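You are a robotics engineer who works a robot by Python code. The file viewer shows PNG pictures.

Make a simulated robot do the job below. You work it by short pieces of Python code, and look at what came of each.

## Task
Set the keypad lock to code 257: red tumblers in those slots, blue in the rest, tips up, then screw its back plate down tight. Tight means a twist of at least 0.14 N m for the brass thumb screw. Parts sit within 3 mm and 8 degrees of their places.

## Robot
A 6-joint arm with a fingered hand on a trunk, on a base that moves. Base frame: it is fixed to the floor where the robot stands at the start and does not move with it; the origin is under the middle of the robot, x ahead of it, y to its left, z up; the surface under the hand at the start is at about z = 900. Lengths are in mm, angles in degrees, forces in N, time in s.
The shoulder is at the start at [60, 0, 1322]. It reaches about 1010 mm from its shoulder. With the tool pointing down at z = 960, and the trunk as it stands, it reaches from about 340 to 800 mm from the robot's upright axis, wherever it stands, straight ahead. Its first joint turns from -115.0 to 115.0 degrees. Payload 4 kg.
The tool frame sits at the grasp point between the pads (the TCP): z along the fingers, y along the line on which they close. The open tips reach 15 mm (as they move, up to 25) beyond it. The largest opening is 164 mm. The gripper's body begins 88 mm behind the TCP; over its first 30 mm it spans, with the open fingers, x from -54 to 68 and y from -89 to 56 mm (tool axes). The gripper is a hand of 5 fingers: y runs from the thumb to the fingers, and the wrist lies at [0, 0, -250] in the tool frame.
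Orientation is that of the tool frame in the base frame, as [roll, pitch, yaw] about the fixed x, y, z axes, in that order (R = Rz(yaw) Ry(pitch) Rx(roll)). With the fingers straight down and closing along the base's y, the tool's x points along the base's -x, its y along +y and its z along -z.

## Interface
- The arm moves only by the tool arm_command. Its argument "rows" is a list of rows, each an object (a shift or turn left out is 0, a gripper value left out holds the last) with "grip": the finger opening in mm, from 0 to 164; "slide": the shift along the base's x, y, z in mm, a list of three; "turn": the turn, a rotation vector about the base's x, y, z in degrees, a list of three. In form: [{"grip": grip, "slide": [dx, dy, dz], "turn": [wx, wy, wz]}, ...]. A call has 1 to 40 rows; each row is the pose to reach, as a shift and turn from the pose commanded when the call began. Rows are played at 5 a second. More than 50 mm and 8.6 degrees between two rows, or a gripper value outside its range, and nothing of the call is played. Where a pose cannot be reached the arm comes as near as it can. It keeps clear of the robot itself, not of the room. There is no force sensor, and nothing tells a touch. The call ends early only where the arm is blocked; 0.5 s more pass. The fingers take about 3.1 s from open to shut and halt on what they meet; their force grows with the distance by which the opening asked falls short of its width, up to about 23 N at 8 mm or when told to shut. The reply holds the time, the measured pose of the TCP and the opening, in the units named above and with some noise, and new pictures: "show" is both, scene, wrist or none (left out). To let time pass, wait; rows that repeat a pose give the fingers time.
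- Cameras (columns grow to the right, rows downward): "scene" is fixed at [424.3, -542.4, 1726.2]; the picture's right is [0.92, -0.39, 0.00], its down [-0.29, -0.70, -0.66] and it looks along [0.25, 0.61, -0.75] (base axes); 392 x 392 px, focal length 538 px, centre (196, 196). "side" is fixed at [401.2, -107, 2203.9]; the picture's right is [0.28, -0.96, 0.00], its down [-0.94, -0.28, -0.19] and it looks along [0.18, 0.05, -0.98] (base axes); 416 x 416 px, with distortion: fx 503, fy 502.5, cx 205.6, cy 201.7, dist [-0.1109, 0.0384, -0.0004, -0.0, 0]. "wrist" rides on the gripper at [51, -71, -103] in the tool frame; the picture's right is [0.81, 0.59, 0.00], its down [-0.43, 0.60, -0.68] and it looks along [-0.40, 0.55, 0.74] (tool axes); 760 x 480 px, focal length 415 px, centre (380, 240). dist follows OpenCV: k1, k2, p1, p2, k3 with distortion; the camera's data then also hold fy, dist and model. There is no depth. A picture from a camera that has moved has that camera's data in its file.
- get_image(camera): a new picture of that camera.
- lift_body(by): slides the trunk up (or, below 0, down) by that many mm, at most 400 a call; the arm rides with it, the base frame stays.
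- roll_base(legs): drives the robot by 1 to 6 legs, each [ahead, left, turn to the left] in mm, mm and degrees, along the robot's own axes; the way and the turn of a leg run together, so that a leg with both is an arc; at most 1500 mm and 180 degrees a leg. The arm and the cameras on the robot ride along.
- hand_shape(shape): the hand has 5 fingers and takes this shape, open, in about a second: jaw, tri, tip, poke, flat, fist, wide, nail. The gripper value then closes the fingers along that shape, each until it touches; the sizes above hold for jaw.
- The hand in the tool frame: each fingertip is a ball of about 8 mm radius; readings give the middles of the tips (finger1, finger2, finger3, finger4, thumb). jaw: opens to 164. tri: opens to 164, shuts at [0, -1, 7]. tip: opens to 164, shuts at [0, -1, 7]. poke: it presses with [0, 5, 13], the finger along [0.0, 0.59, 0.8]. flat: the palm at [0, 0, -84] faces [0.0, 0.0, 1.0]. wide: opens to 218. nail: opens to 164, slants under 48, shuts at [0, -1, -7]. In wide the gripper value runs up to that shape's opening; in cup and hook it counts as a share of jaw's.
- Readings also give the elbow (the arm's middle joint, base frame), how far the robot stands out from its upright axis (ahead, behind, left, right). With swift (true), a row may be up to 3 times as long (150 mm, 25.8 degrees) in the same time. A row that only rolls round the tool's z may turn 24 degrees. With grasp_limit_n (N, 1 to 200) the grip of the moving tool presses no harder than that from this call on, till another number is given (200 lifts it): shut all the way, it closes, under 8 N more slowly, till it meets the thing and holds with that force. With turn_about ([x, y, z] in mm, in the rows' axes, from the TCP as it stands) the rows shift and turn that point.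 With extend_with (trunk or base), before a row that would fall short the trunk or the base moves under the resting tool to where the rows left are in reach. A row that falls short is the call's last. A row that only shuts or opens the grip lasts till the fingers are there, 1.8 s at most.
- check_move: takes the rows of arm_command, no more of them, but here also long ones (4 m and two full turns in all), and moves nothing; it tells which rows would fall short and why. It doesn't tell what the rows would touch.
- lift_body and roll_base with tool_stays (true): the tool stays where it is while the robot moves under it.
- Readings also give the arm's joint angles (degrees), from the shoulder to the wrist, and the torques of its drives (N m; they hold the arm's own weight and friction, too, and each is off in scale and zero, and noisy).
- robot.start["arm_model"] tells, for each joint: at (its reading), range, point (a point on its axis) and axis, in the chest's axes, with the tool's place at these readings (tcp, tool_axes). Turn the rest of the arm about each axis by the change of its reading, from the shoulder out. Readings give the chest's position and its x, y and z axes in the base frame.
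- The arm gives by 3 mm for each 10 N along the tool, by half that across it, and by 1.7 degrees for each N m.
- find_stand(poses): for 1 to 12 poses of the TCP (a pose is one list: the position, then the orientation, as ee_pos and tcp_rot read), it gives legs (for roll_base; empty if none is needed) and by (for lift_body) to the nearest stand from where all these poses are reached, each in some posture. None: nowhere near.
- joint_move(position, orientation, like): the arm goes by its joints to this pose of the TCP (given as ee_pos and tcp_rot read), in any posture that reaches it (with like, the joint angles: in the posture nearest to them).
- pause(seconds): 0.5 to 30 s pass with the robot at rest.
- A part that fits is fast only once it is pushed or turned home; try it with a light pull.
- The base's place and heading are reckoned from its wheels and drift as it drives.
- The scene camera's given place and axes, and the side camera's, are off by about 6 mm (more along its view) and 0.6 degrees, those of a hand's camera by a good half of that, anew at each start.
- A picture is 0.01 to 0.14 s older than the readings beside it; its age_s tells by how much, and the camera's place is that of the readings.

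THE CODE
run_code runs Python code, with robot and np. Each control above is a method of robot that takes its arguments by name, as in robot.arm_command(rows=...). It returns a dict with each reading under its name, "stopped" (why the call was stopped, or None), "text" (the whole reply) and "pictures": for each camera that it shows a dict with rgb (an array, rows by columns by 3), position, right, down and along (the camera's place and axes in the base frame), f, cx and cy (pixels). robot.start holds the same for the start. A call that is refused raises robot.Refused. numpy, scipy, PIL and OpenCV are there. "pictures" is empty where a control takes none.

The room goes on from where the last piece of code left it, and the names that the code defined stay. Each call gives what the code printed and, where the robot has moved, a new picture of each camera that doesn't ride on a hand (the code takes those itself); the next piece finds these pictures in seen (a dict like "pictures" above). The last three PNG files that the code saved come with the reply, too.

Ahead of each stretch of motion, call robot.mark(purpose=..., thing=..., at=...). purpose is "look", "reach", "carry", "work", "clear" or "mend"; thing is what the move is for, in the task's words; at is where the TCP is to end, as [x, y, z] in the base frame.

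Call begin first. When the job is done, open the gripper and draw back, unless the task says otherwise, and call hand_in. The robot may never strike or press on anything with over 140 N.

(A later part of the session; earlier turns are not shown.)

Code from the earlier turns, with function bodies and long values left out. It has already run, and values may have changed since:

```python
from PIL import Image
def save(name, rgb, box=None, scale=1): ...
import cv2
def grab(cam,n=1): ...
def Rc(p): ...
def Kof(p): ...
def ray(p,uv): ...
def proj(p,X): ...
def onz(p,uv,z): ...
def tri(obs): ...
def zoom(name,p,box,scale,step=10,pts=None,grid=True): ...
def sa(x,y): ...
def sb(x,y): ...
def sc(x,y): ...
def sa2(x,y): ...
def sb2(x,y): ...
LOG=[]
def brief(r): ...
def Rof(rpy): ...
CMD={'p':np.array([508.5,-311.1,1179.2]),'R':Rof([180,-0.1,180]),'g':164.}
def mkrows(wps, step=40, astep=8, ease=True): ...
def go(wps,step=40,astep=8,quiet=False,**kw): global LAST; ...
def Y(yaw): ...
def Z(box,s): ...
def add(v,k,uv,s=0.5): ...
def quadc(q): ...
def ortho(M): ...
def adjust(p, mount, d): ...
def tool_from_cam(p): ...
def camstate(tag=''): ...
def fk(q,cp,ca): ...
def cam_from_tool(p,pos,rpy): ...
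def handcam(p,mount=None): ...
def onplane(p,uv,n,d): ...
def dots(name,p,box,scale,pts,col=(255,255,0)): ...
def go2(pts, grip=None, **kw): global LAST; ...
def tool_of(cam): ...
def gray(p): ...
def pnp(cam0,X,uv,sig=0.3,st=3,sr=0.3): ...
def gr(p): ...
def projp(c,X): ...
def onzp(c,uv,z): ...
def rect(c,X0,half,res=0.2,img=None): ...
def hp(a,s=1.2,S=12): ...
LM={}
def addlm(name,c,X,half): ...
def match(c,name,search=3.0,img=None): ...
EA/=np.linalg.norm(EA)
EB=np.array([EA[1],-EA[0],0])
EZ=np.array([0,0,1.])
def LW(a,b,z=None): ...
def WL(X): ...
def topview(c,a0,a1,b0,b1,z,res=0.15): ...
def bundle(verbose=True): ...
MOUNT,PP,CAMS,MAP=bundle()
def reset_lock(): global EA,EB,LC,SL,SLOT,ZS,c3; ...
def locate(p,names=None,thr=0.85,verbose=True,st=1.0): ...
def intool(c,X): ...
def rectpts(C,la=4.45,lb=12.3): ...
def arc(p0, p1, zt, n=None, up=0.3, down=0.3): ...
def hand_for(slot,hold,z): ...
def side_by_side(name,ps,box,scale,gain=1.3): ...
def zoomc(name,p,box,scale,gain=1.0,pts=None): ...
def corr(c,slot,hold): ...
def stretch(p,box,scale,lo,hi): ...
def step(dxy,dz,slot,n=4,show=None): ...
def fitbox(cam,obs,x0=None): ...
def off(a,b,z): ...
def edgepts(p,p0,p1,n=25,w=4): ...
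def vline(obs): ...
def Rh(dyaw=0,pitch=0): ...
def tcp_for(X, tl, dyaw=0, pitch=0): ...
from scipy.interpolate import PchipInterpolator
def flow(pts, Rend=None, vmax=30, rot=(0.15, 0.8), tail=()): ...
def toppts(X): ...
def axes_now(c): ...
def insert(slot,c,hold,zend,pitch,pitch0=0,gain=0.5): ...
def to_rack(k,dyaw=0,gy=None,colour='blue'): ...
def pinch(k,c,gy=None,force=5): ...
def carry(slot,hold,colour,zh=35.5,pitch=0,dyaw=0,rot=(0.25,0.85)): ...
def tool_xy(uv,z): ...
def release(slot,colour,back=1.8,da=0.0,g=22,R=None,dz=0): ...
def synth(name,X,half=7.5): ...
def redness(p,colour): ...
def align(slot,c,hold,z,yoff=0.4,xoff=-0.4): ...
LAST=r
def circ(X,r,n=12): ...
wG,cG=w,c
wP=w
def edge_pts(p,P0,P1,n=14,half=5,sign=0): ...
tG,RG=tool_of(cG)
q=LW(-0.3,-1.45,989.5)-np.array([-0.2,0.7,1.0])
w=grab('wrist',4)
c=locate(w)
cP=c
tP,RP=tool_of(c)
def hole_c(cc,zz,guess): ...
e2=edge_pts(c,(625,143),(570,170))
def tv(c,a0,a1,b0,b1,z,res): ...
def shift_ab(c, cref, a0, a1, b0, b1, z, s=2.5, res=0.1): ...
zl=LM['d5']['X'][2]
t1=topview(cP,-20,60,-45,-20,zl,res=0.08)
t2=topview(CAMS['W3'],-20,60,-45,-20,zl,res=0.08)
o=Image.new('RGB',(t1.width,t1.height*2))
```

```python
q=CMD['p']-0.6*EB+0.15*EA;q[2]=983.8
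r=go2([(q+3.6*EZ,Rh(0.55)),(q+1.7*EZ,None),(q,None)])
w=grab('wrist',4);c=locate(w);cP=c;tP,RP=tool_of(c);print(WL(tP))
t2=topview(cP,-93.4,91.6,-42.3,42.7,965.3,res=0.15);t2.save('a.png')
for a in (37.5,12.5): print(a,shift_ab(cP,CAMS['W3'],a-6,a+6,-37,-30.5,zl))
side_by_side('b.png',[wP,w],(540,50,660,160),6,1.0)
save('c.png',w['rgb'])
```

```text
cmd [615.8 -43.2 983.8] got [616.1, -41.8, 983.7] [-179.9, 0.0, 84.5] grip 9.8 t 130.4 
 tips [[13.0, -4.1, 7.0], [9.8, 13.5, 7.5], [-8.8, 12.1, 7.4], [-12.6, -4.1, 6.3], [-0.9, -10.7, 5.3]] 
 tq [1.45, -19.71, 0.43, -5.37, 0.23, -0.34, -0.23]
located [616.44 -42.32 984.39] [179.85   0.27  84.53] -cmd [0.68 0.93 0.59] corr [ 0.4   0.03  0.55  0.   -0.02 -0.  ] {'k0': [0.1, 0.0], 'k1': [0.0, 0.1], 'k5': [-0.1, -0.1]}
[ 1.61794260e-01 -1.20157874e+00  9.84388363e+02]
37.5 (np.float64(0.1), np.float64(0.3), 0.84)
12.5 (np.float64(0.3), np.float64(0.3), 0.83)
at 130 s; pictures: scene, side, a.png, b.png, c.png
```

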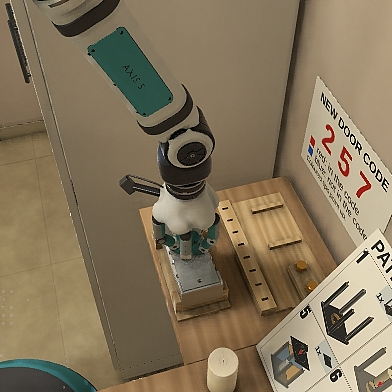

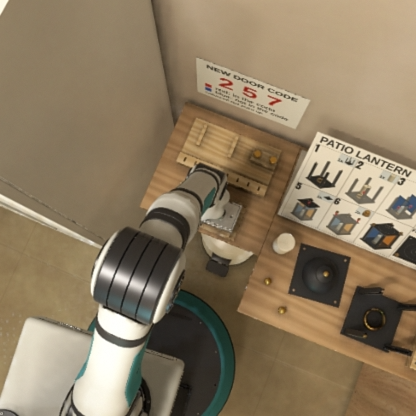

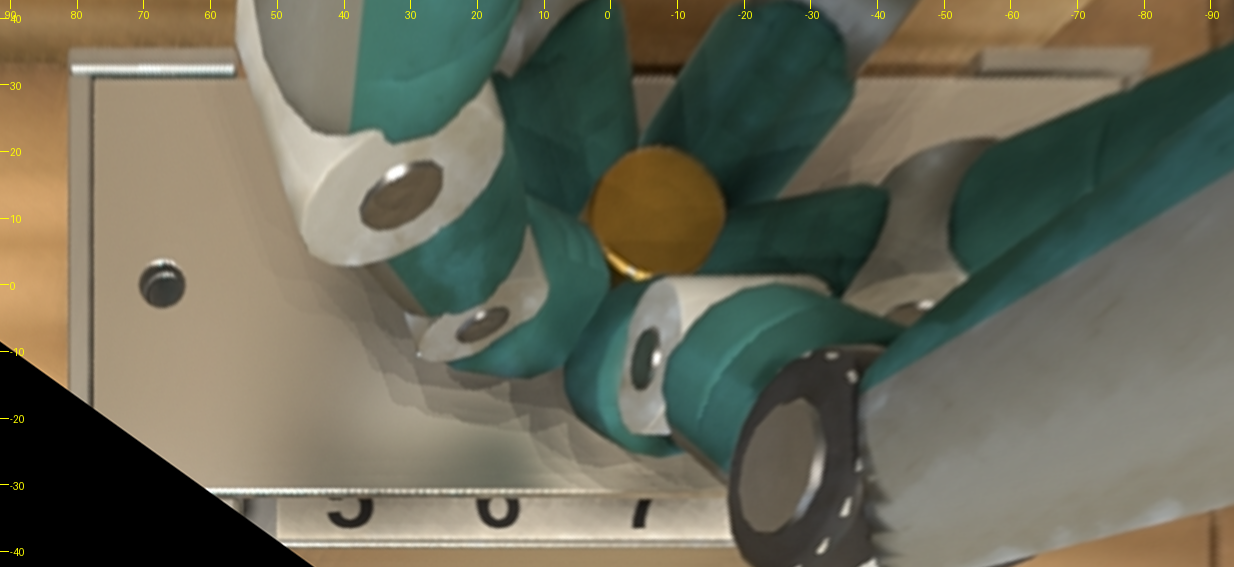

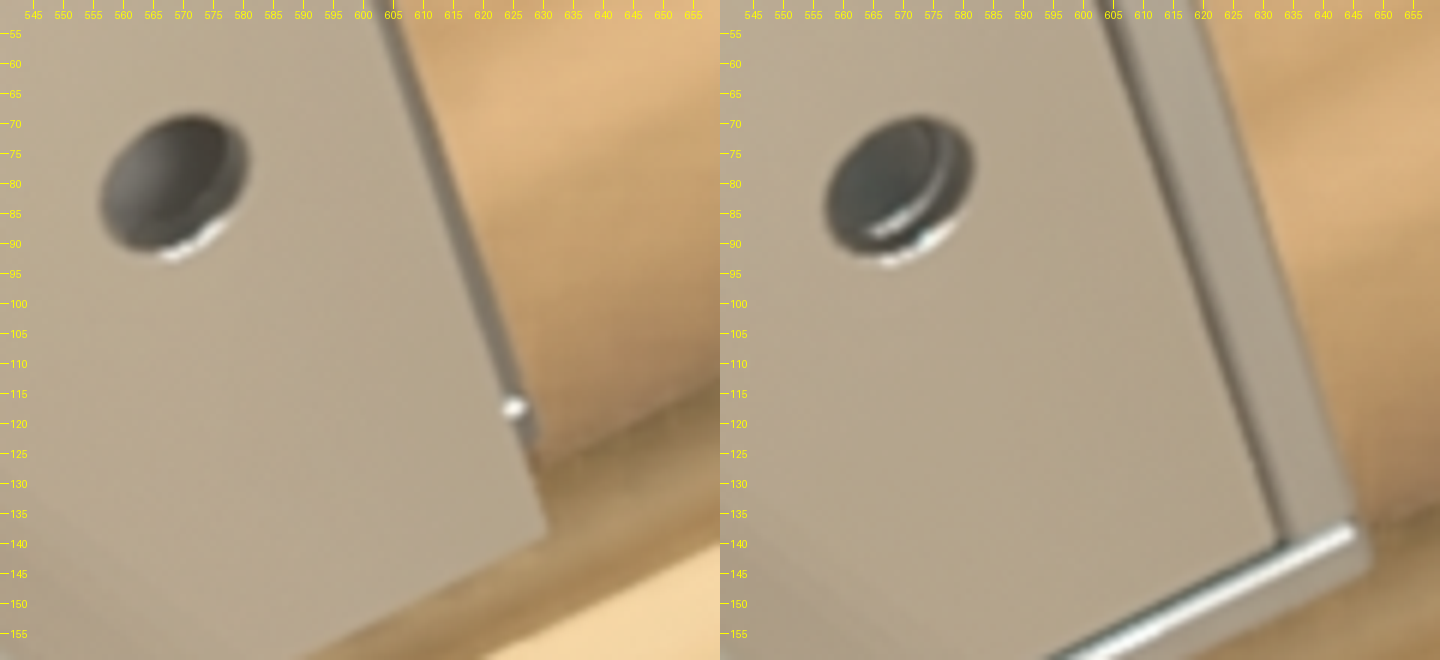

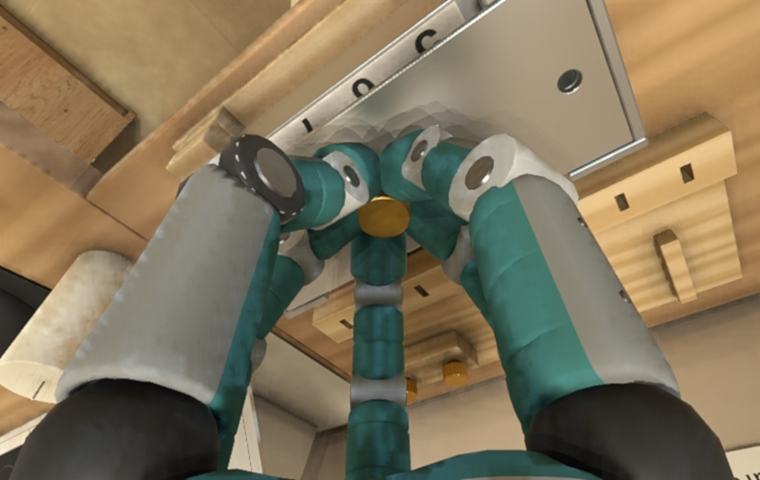

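```python
p0=CMD['p'].copy();q=p0+23*EZ+4*EB
robot.mark(purpose='clear',thing='back plate',at=q.tolist())
r=go2([(p0,None,40),(p0+3*EZ,None),(p0+10*EZ,None),(p0+18*EZ+1*EB,None),(q,None)])
w=grab('wrist',4);c=locate(w);cB=c;CAMS['B']=c
t2=topview(c,-93.4,91.6,-42.3,42.7,965.3,res=0.15);t2.save('a.png')
save('c.png',w['rgb'])
```

```text
cmd [ 619.7  -43.6 1006.8] got [619.3, -41.1, 1006.8] [-179.8, 0.0, 84.5] grip 41.5 t 132.9 
 tips [[26.6, -8.5, 6.0], [15.9, 23.2, 5.7], [-16.3, 22.9, 6.4], [-26.9, -8.0, 5.9], [0.0, -28.3, 6.1]] 
 tq [1.78, -18.69, 0.38, -6.41, 0.16, -0.32, -0.24]
located [ 620.17  -42.44 1006.95] [-180.      0.27   84.54] -cmd [0.43 1.21 0.15] corr [-0.6   0.17 -0.38  0.    0.02  0.  ] {'k0': [0.0, -0.1], 'k5': [-0.1, -0.1]}
at 133 s; pictures: scene, side, a.png, c.png
```

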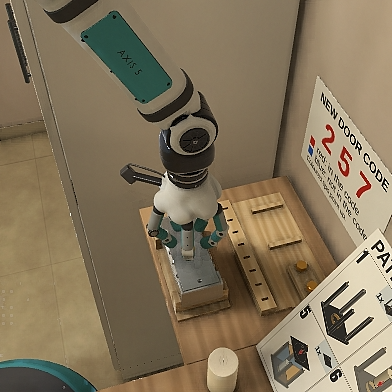

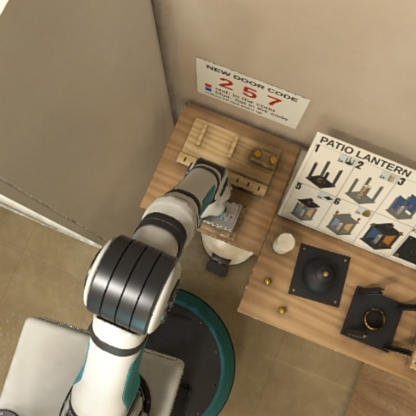

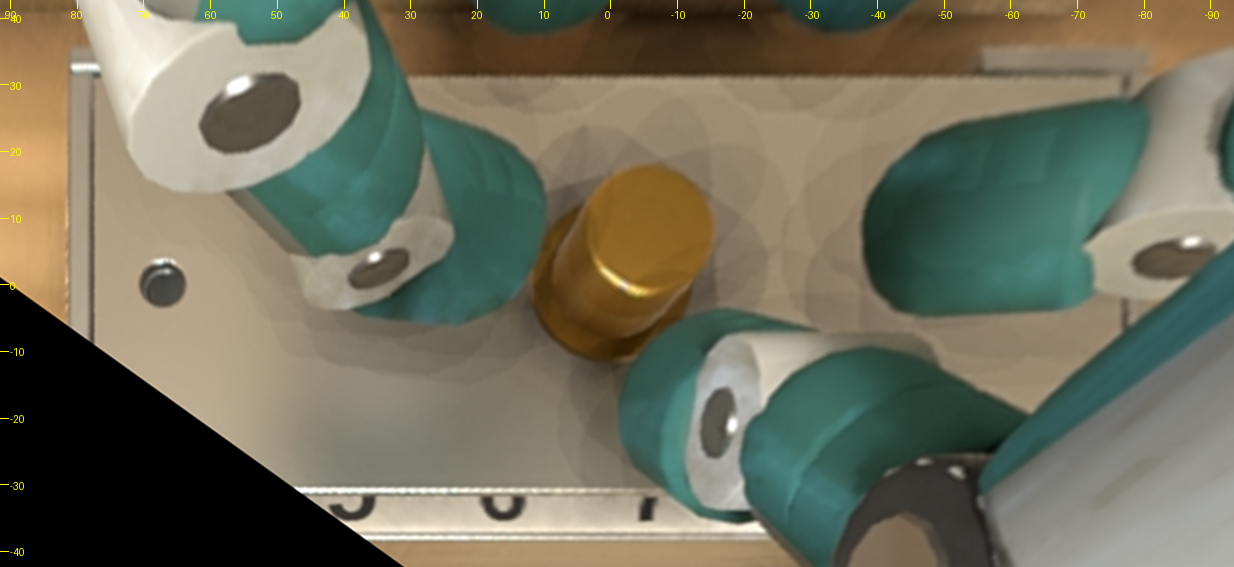

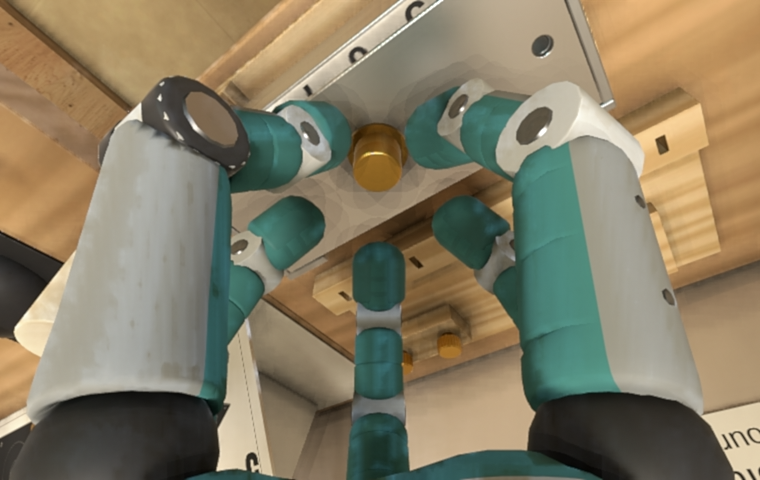

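```python
ims=[zoomc(None,CAMS['W4'],(215,280,335,380),5,1.3),zoomc(None,CAMS['B'],(380,285,500,385),5,1.3)]
o=Image.new('RGB',(1200,500))
for i,im in enumerate(ims): o.paste(im,(600*i,0))
o.save('a.png')
ims=[zoomc(None,CAMS['W2'],(290,195,470,375),4,1.2),zoomc(None,CAMS['A'],(175,235,355,415),4,1.2)]
o=Image.new('RGB',(1440,720))
for i,im in enumerate(ims): o.paste(im,(720*i,0))
o.save('b.png')
```

```text
at 133 s; pictures: a.png, b.png
```

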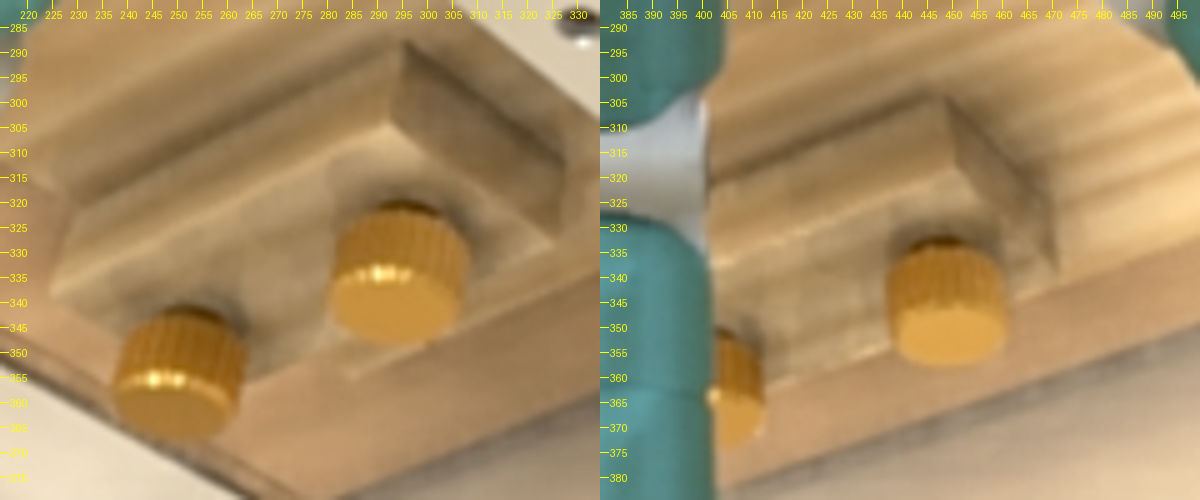

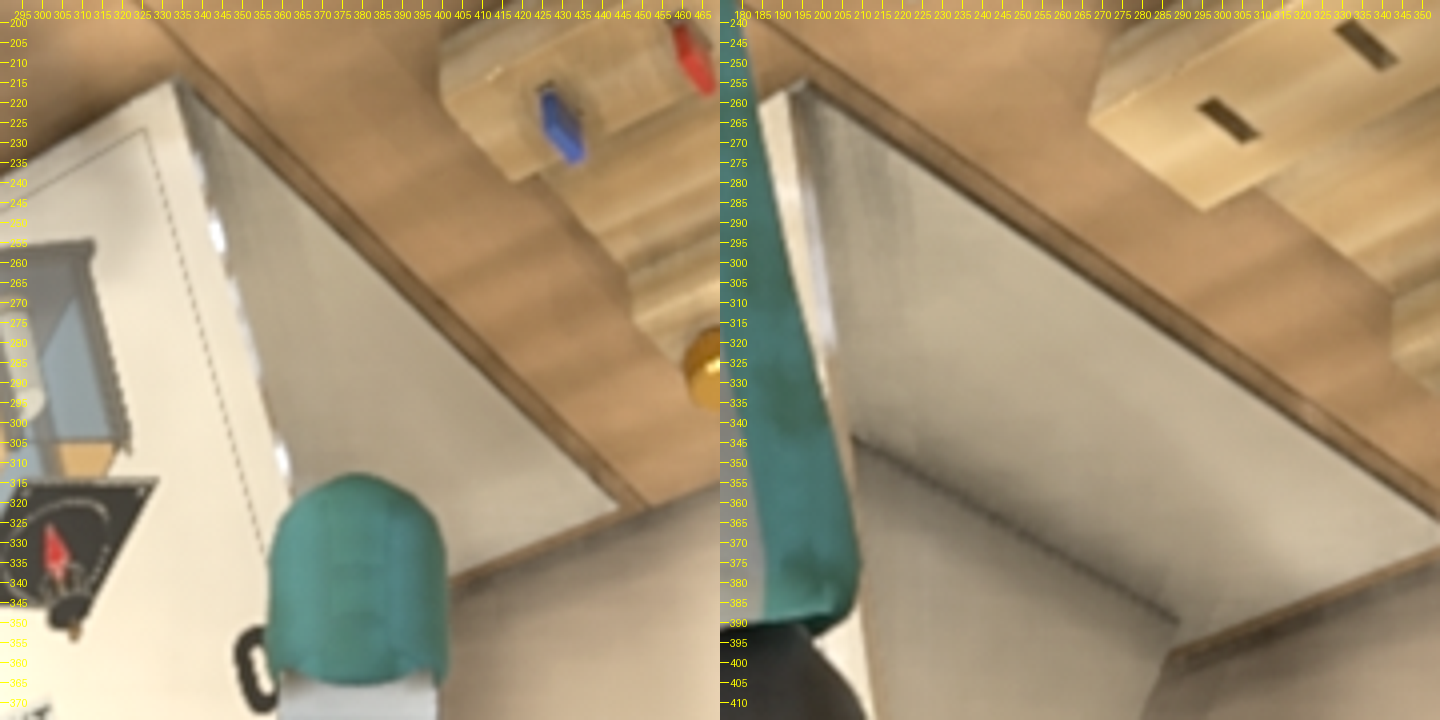

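```python
def T(obs): 
    X,e=tri([(c,np.array(uv,float)-PP) for c,uv in obs]);return WL(X).round(1),e
print('block top corner',T([(CAMS['W4'],(292,304)),(CAMS['B'],(450.3,313.3)),(CAMS['A'],(416.8,290))]))
print('block foot corner',T([(CAMS['W4'],(295,288)),(CAMS['B'],(448,298.5)),(CAMS['A'],(415,276))]))
print('sc1 top',T([(CAMS['W4'],(293.4,341.6)),(CAMS['B'],(449,346.8)),(CAMS['A'],(416.8,326.3))]))
for k in ('W4','B','A'):
    c=CAMS[k];print(k,projp(c,np.array([MAP['sc1'],MAP['sc1']-10*EZ,MAP['sc1']-13*EZ])).round(1).tolist())
print(CMD)
```

```text
block top corner (array([-55.5, 169.8, 917.4]), [array([ 0.4, -1.6]), array([-0.3,  3.4]), array([ 0.1, -2.1])])
block foot corner (array([-56. , 170. , 903.1]), [array([ 0.4, -1.3]), array([-0.6,  3.6]), array([ 0.3, -2.6])])
sc1 top (array([-68.5, 187.9, 932.2]), [array([ 0.5, -1.4]), array([-0. ,  3.4]), array([-0.2, -2.2])])
W4 [[293.3, 341.8], [295.6, 329.5], [296.3, 325.9]]
B [[449.1, 351.6], [447.6, 340.4], [447.2, 337.1]]
A [[416.6, 325.5], [415.8, 314.2], [415.5, 310.9]]
{'p': array([ 619.73975448,  -43.64951858, 1006.8       ]), 'R': Rotation.from_matrix(array([[ 9.49770691e-02,  9.95479461e-01,  1.21911073e-16],
                            [ 9.95479461e-01, -9.49770691e-02, -1.16313364e-17],
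                            [ 0.00000000e+00,  1.22464680e-16, -1.00000000e+00]])), 'g': 40}
at 133 s; pictures: none, as the robot has not moved
```

```python
print('block top corner',T([(CAMS['W4'],(292,304)),(CAMS['B'],(450.3,318.6)),(CAMS['A'],(416.8,290))]))
print('sc1 top',T([(CAMS['W4'],(293.4,341.6)),(CAMS['B'],(449.4,352.2)),(CAMS['A'],(416.8,326.3))]))
S1=MAP['sc1'].copy();q=S1.copy();q[2]=956
robot.mark(purpose='reach',thing='brass thumb screw',at=[q[0],q[1],938])
rows=flow([LW(-25,70,1008),LW(-58,160,988),LW(-67.5,185,968),q],Rh(-18),vmax=28,rot=(0.1,0.8))
print(len(rows))
rows=[(a,b,35) for a,b in rows]
r=go2(rows)
w=grab('wrist',4);c=locate(w,thr=0.75);print('screw in tool',intool(c,S1).round(2));CAMS['S1a']=c
zoomc('a.png',w,(330,110,440,230),8,1.2,pts=projp(c,np.vstack([circ(S1,9),circ(S1-10*EZ,9)])))
save('b.png',w['rgb'])
```

```text
block top corner (array([-55.5, 169.7, 919.1]), [array([-0. ,  0.4]), array([-0.1, -0.1]), array([ 0.1, -0.3])])
sc1 top (array([-68.2, 187.6, 934.1]), [array([-0. ,  0.6]), array([-0. , -0.2]), array([-0. , -0.4])])
12
cmd [ 797.4 -129.4  956. ] got [796.9, -128.2, 955.5] [180.0, 0.0, 66.1] grip 34.0 t 135.8 
 tips [[24.3, -7.3, 6.3], [15.0, 19.6, 5.3], [-15.5, 21.0, 5.9], [-24.2, -7.8, 5.6], [-0.2, -24.9, 6.6]] 
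 tq [1.42, -26.89, 0.4, -7.94, 0.11, -0.48, -0.25]
located [ 798.2  -128.34  957.24] [1.7991e+02 7.0000e-02 6.6150e+01] -cmd [0.82 1.06 1.24] corr [ 0.3   0.5  -0.33  0.01 -0.01  0.  ] {'k6': [0.1, -0.1]}
screw in tool [-1.27 -0.36 23.6 ]
at 136 s; pictures: scene, side, a.png, b.png
```

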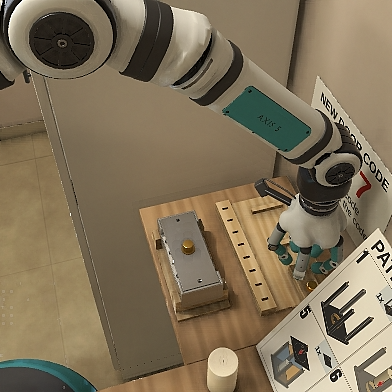

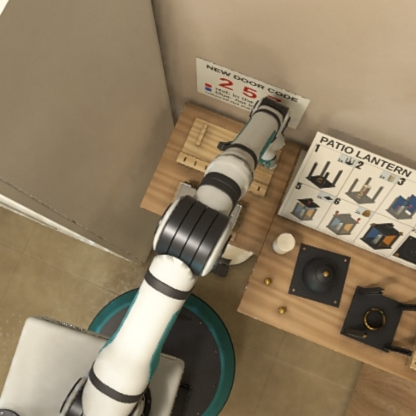

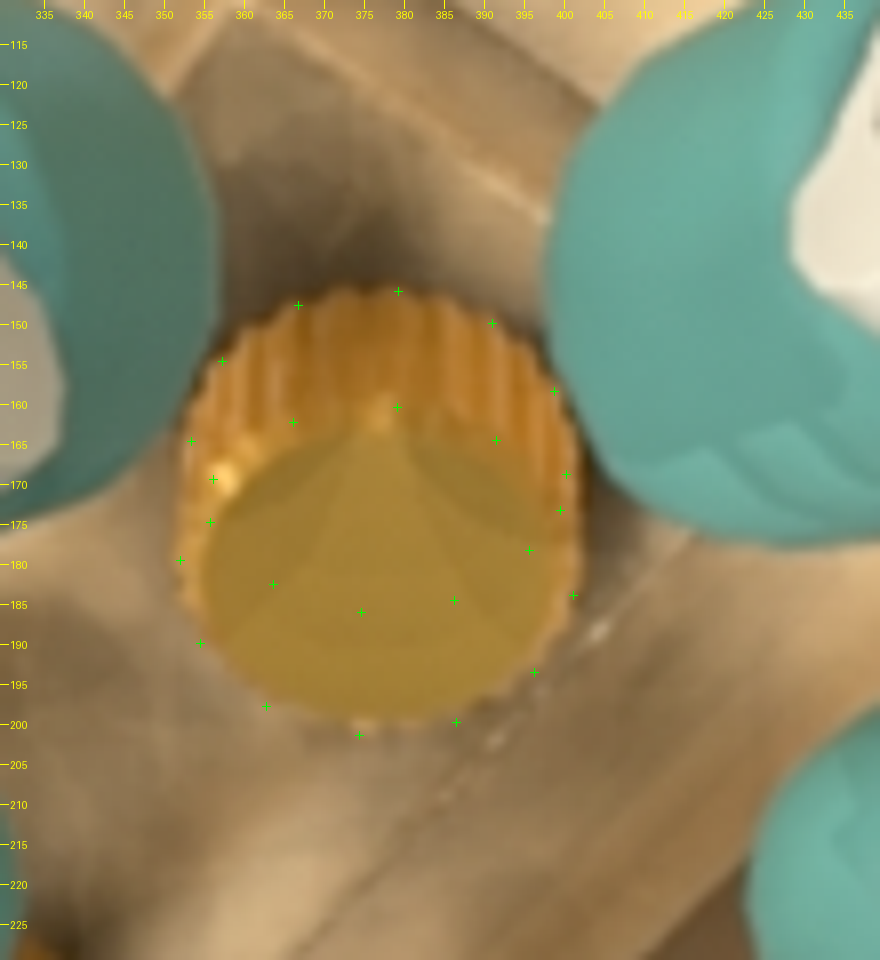

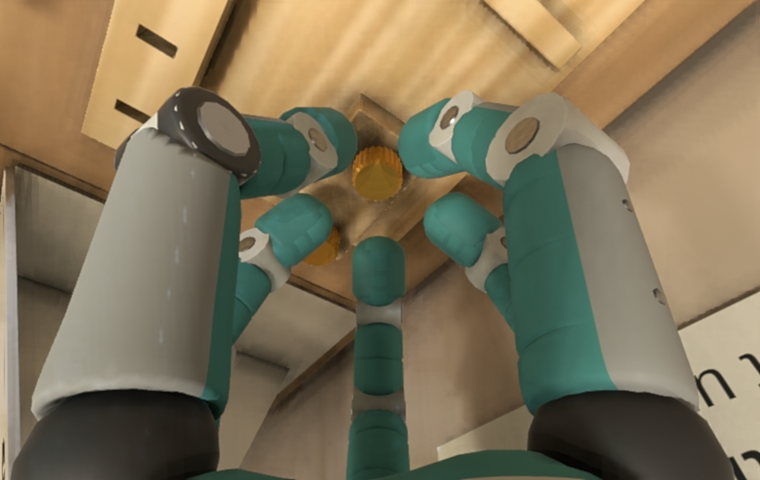

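```python
q=CMD['p'].copy();q[2]=938.0
r=go2([(q+11*EZ,None),(q+4*EZ,None),(q,None),(q,None,0)],grasp_limit_n=15)
w=grab('wrist',4);c=locate(w,thr=0.75);print('screw in tool',intool(c,S1).round(2));CAMS['S1g']=c
zoomc('a.png',w,(335,170,435,260),9,1.2,pts=projp(c,np.vstack([circ(S1+0.4*EZ,8)])))
save('b.png',w['rgb'])
```

```text
cmd [ 797.4 -129.4  938. ] got [797.8, -128.4, 938.4] [-179.9, 0.0, 66.1] grip 9.5 t 138.3 
 tips [[11.5, -3.9, 6.8], [8.0, 10.9, 6.1], [-9.0, 13.1, 6.7], [-12.1, -3.7, 5.5], [-0.3, -12.2, 7.8]] 
 tq [1.04, -27.47, 0.42, -9.71, 0.17, -1.02, -0.2]
located [ 798.27 -127.98  940.01] [1.799e+02 8.000e-02 6.611e+01] -cmd [0.88 1.41 2.01] corr [-0.4   0.61 -0.19  0.01  0.   -0.01] {'k6': [-0.0, -0.1]}
screw in tool [-1.64 -0.25  6.37]
at 138 s; pictures: scene, side, a.png, b.png
```

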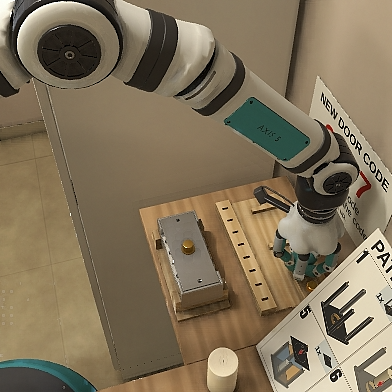

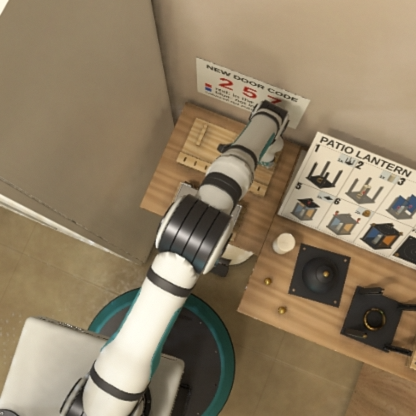

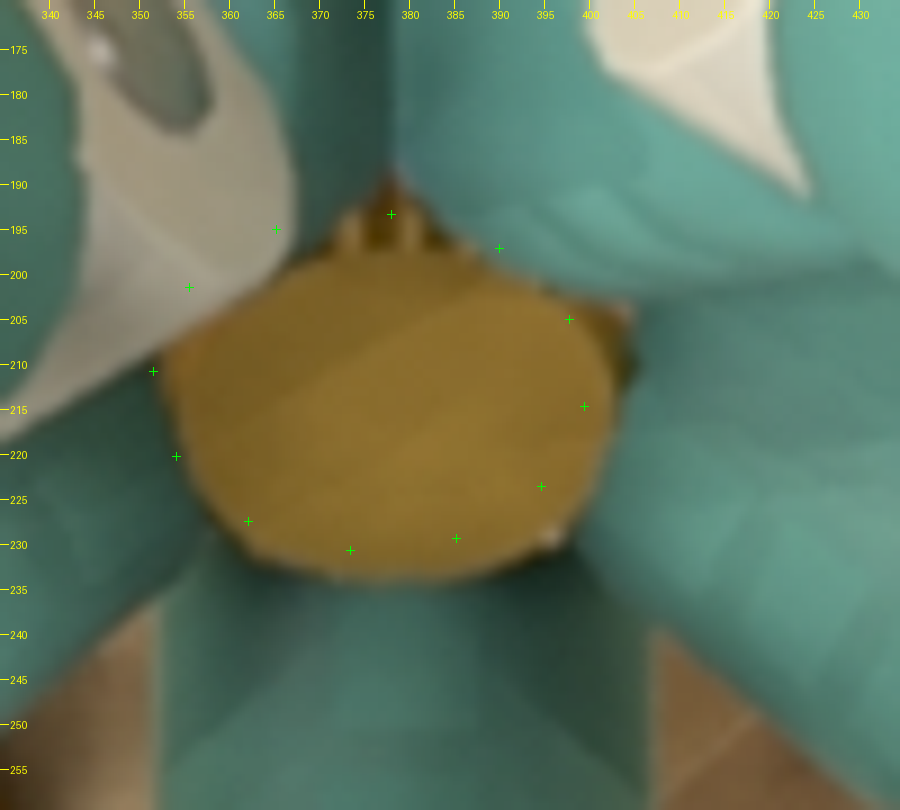

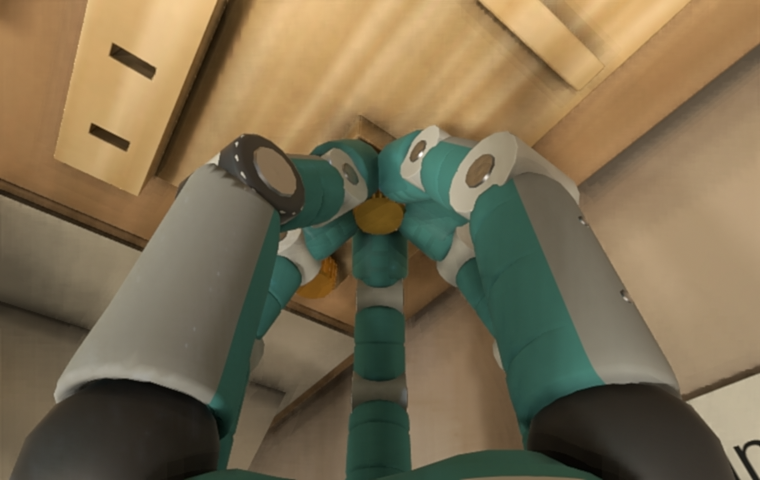

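```python
HL=LW(67,0,965.3);HR=LW(-67,0,965.3);print(HL,MAP['hL'])
p0=CMD['p'].copy();q=HL.copy();q[2]=1011
robot.mark(purpose='carry',thing='brass thumb screw',at=[q[0],q[1],995])
pre=[(p0+4*EZ,None),(p0+12*EZ,None),(p0+22*EZ,None)]
P=np.array([p0+22*EZ,LW(-62,180,980),LW(-25,130,1008),LW(40,40,1018),LW(65,3,1014),q])
s=np.r_[0,np.cumsum(np.linalg.norm(np.diff(P,axis=0),axis=1))];f=PchipInterpolator(s,P)
n=23;rows=list(pre)
dy=np.r_[4.5,np.full(n-2,8.45),4.0];dy=np.cumsum(dy)-18;print(dy[-1])
for i in range(1,n+1):
    t=i/n;e=0.45*(1-(1-t)**2)+0.55*t*t*(3-2*t)
    rows.append((f(e*s[-1]),Rh(dy[i-1])))
for (a,b),d in zip(rows[3:],dy):
    cam=WL(a)[:2]+120*np.array([np.cos(np.radians(54+d)),-np.sin(np.radians(54+d))]);print(WL(a).round(0),round(d),cam.round(0))
DY=dy[-1]
p0_,R0_=CMD['p'],CMD['R']
chk=robot.check_move(rows=[{'slide':(a-p0_).tolist(),'turn':((b if b is not None else R0_)*R0_.inv()).as_rotvec(degrees=True).tolist()} for a,b in rows]);print(chk['text'])
```

```text
[624.3270031   24.05799779 965.3       ] [624.62594438  23.94964992 962.28046345]
167.94999999999996
[-66. 185. 970.] -14 [ 25. 107.]
[-62. 180. 980.] -5 [17. 90.]
[-57. 174. 987.] 3 [ 7. 73.]
[-51. 165. 994.] 12 [-1. 56.]
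[ -43.  154. 1000.] 20 [-10.  39.]
[ -34.  143. 1004.] 29 [-19.  24.]
[ -26.  131. 1008.] 37 [-28.  11.]
[ -18.  120. 1010.] 46 [-38.   2.]
[  -9.  108. 1012.] 54 [-46.  -6.]
[-1.000e+00  9.700e+01  1.014e+03] 63 [-54. -11.]
[   8.   85. 1015.] 71 [-61. -13.]
[  16.   74. 1016.] 79 [-66. -13.]
[  24.   63. 1017.] 88 [-70. -11.]
[  32.   52. 1018.] 96 [-73.  -7.]
[  38.   42. 1018.] 105 [-73.  -1.]
[  45.   33. 1018.] 113 [-72.   6.]
[  51.   24. 1017.] 122 [-69.  15.]
[  56.   17. 1017.] 130 [-64.  25.]
[  60.   10. 1016.] 139 [-57.  37.]
[  63.    6. 1015.] 147 [-49.  49.]
[  65.    2. 1014.] 155 [-39.  61.]
[6.700e+01 1.000e+00 1.012e+03] 164 [-28.  74.]
[  67.    0. 1011.] 168 [-22.  80.]
would fall short: row 25, 26 (row 25: joint 6 at its end (1 is at the shoulder); short by 1.0 mm and 29.0 degrees; another posture of the arm reaches the last pose; with extend_with the robot looks for a place from which the rows are in reach)
fingertips at the last pose, as now bent (base frame): [[624.0, 13.0, 1006.0], [610.0, 21.0, 1006.0], [614.0, 38.0, 1005.0], [631.0, 36.0, 1006.0], [635.0, 22.0, 1005.0]]
at 138 s; pictures: scene, side
```

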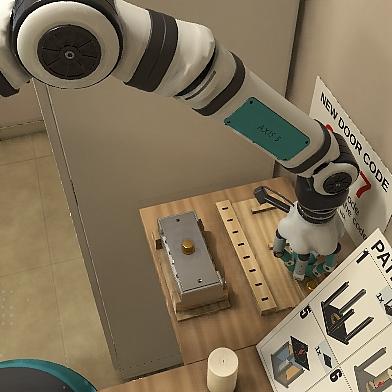

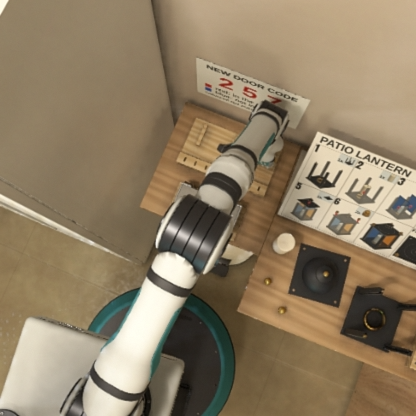

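```python
CMD['dy']=-18.0
def rows3(pts):
    p0=CMD['p'];out=[]
    for w in pts:
        row={'slide':[float(x) for x in np.array(w[0],float)-p0],'turn':[0.0,0.0,float(w[1]-CMD['dy'])]}
        if len(w)>2 and w[2] is not None: row['grip']=float(w[2])
        out.append(row)
    return out
def go3(pts,quiet=False,**kw):
    global LAST
    rows=rows3(pts);r=robot.arm_command(rows=rows,**kw)
    g=CMD['g']
    for w in pts:
        if len(w)>2 and w[2] is not None:g=w[2]
    CMD.update(p=np.array(pts[-1][0],float),R=Rh(pts[-1][1]),g=g,dy=float(pts[-1][1]));LAST=r;LOG.append((dict(CMD),{k:v for k,v in r.items() if k!='pictures'}))
    if r['stopped']: print('STOPPED',r['text'])
    if not quiet: print('cmd',CMD['p'].round(1),round(CMD['dy'],1),'got',r['ee_pos'],r['tcp_rot'],'grip',r['grip_width'],'t',r['t'],'\n tips',r['fingertips'],'\n j',r['joint angles'],'tq',r['joint torques'])
    return r
pts=[(a,-18) for a,b in pre]+[(a,d) for (a,b),d in zip(rows[3:],dy)]
print(robot.check_move(rows=rows3(pts))['text'])
print([ (j['at'],j['range']) for j in robot.start['arm_model']['joints']] if 'joints' in robot.start['arm_model'] else robot.start['arm_model'])
```

```text
every row is in reach
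fingertips at the last pose, as now bent (base frame): [[624.0, 13.0, 1006.0], [610.0, 21.0, 1006.0], [614.0, 38.0, 1005.0], [631.0, 36.0, 1006.0], [635.0, 22.0, 1005.0]]
{'at': [42.67, 15.53, 0.0, 113.05, -0.01, 51.42, -132.66], 'range': [[-112.0, 112.0], [-18.0, 155.0], [0.0, 0.0], [2.0, 147.0], [-164.0, 164.0], [-81.0, 81.0], [-172.0, 172.0]], 'point': [[59.0, 0.3, -99.6], [58.9, 0.3, 0.4], [79.6, -18.9, 102.4], [155.7, -89.1, 329.9], [247.9, -174.1, 279.8], [406.1, -319.8, 108.6], [406.1, -319.8, 38.6]], 'axis': [[0.0008, -0.0002, -1.0], [0.6778, 0.7352, 0.0004], [0.0, 0.0, 0.0], [0.6778, 0.7352, 0.0004], [0.5753, -0.53, -0.623], [0.6777, 0.7353, 0.0003], [0.0008, -0.0003, -1.0]], 'slides': [False, False, False, False, False, False, False], 'tcp': [406.3, -319.9, -141.4], 'tool_axes': [[-1.0, 0.0, -0.0008], [0.0, 1.0, -0.0003], [0.0008, -0.0003, -1.0]]}
at 138 s; pictures: scene, side
```

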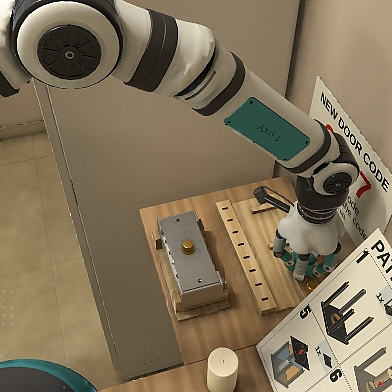

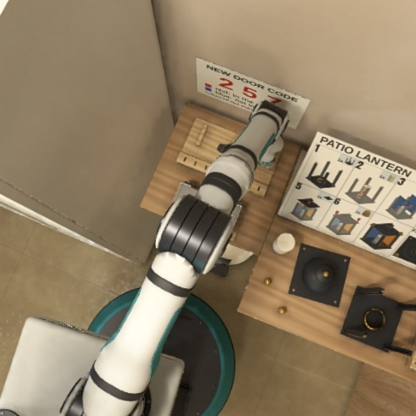

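```python
r=go3(pts)
w=grab('wrist',4);CAMS['H1raw']=w
c=locate(w,thr=0.75);CAMS['H1']=c
side_by_side('a.png',[CAMS['S1g'],w],(335,130,435,260),7,1.2)
save('b.png',w['rgb'])
s=grab('scene',6);sc=dict(CAMS['S0']);sc['rgb']=s['rgb'];uv=proj(sc,HL)[0];print(uv)
zoomc('c.png',s,(int(uv[0])-30,int(uv[1])-45,int(uv[0])+30,int(uv[1])+15),14,1.2)
```

```text
cmd [ 624.3   24.1 1011. ] 167.9 got [623.8, 24.3, 1011.2] [-179.9, 0.1, -108.0] grip 9.6 t 144.1 
 tips [[11.5, -3.9, 6.8], [8.0, 10.9, 6.1], [-7.8, 11.7, 7.5], [-12.1, -3.7, 5.5], [-0.3, -12.2, 7.8]] 
 j [-1.6, 33.5, 0.0, 116.8, 0.3, 29.4, -160.5] tq [0.83, -19.81, 0.16, -5.95, 0.11, -0.55, -0.13]
no landmarks
[177.94847414 220.18950226]
at 144 s; pictures: scene, side, a.png, b.png, c.png
```

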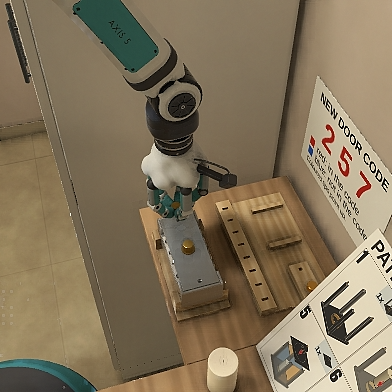

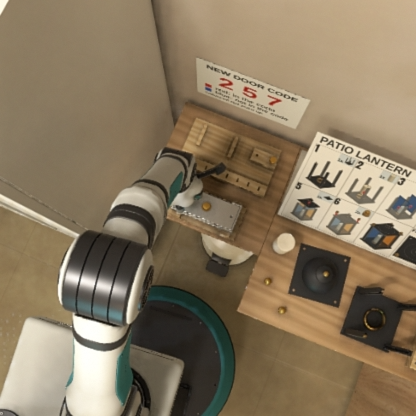

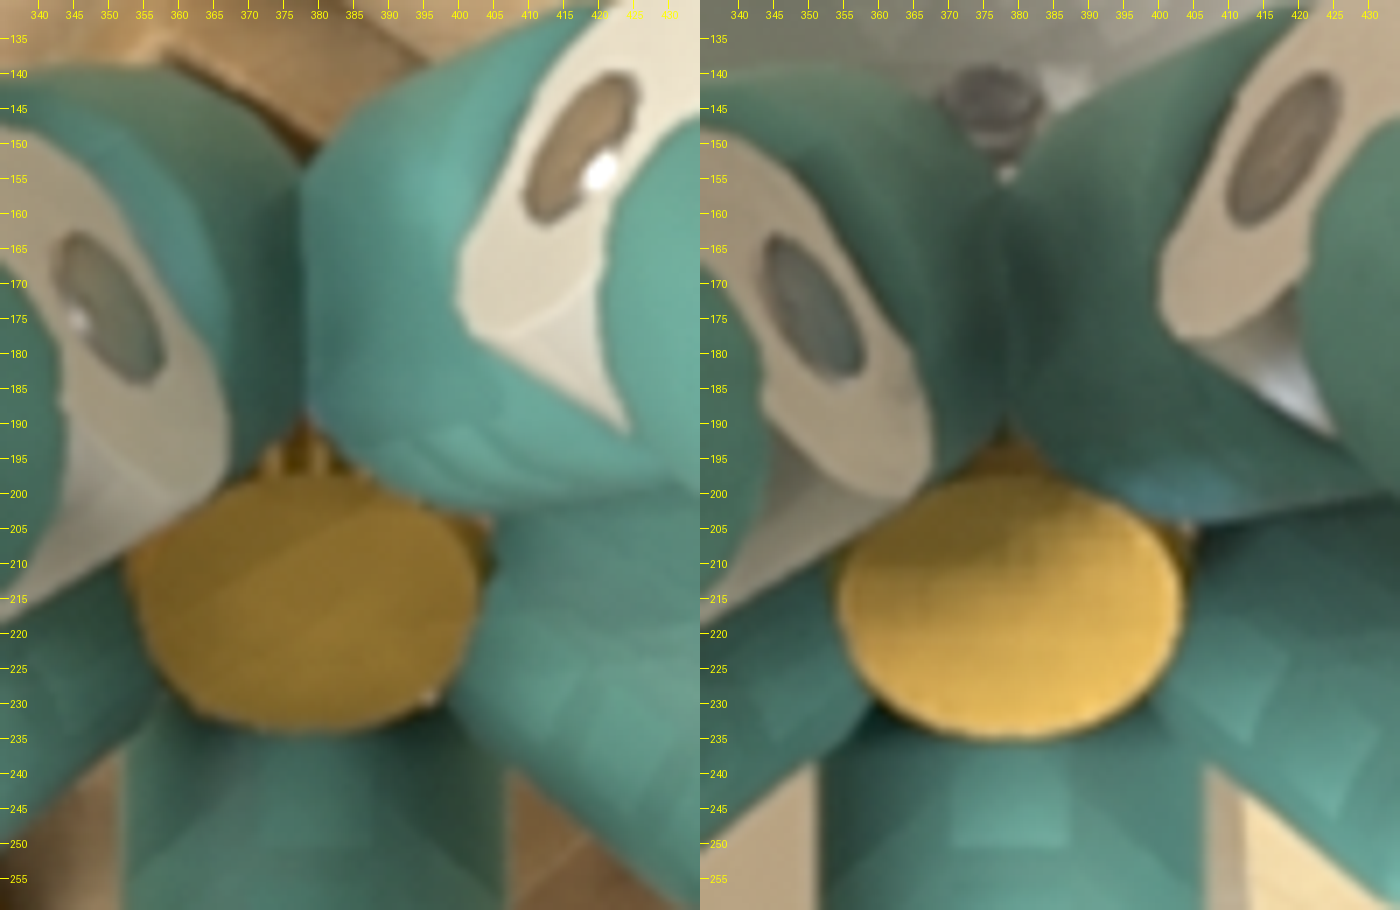

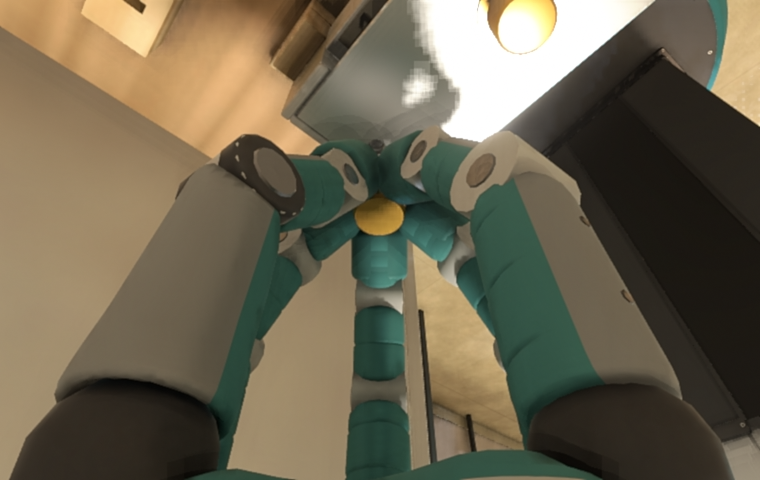

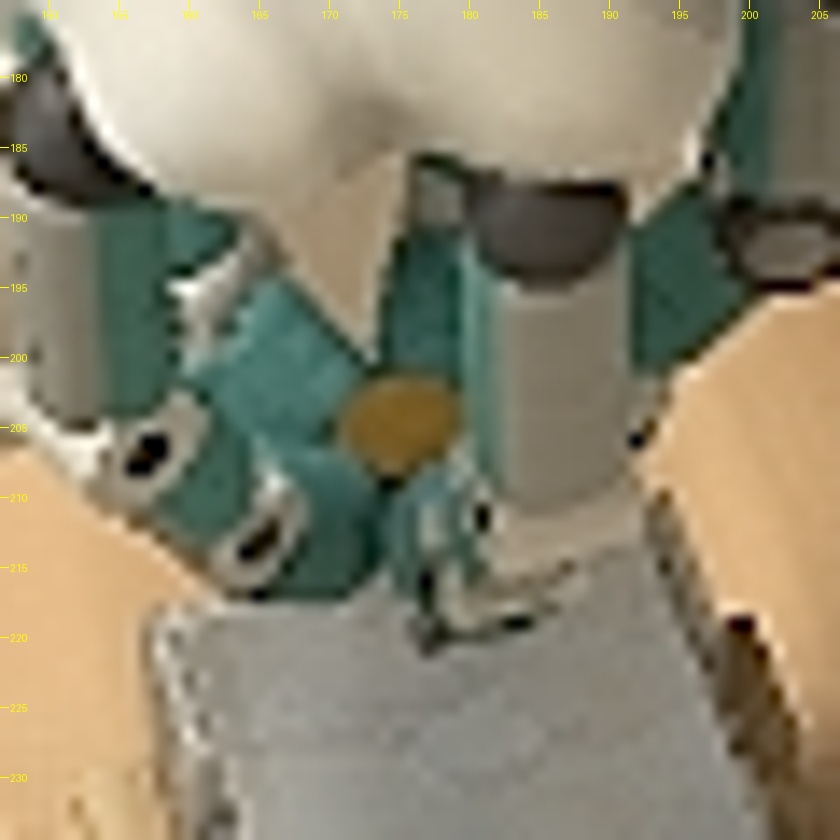

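```python
c=CAMS['H1'];w=CAMS['H1raw']
KN=LW(0.1,0,980.9)
P=np.vstack([circ(HL,3.5),circ(KN,8.7),[LW(77.65,31.15,965.3),LW(81.3,35.3,965.3),LW(56,35.3,965.3),LW(77.65,-31.15,965.3),LW(81.3,-35.3,965.3)]])
zoomc('a.png',w,(270,40,420,170),8,1.5,pts=projp(c,P))
zoomc('b.png',w,(470,0,570,70),10,0.8,pts=projp(c,P))
print(tool_of(c)[0],WL(tool_of(c)[0]))
```

```text
[ 622.873557     23.88708765 1012.16632476] [  66.68433591   -1.42901086 1012.16632476]
at 144 s; pictures: a.png, b.png
```

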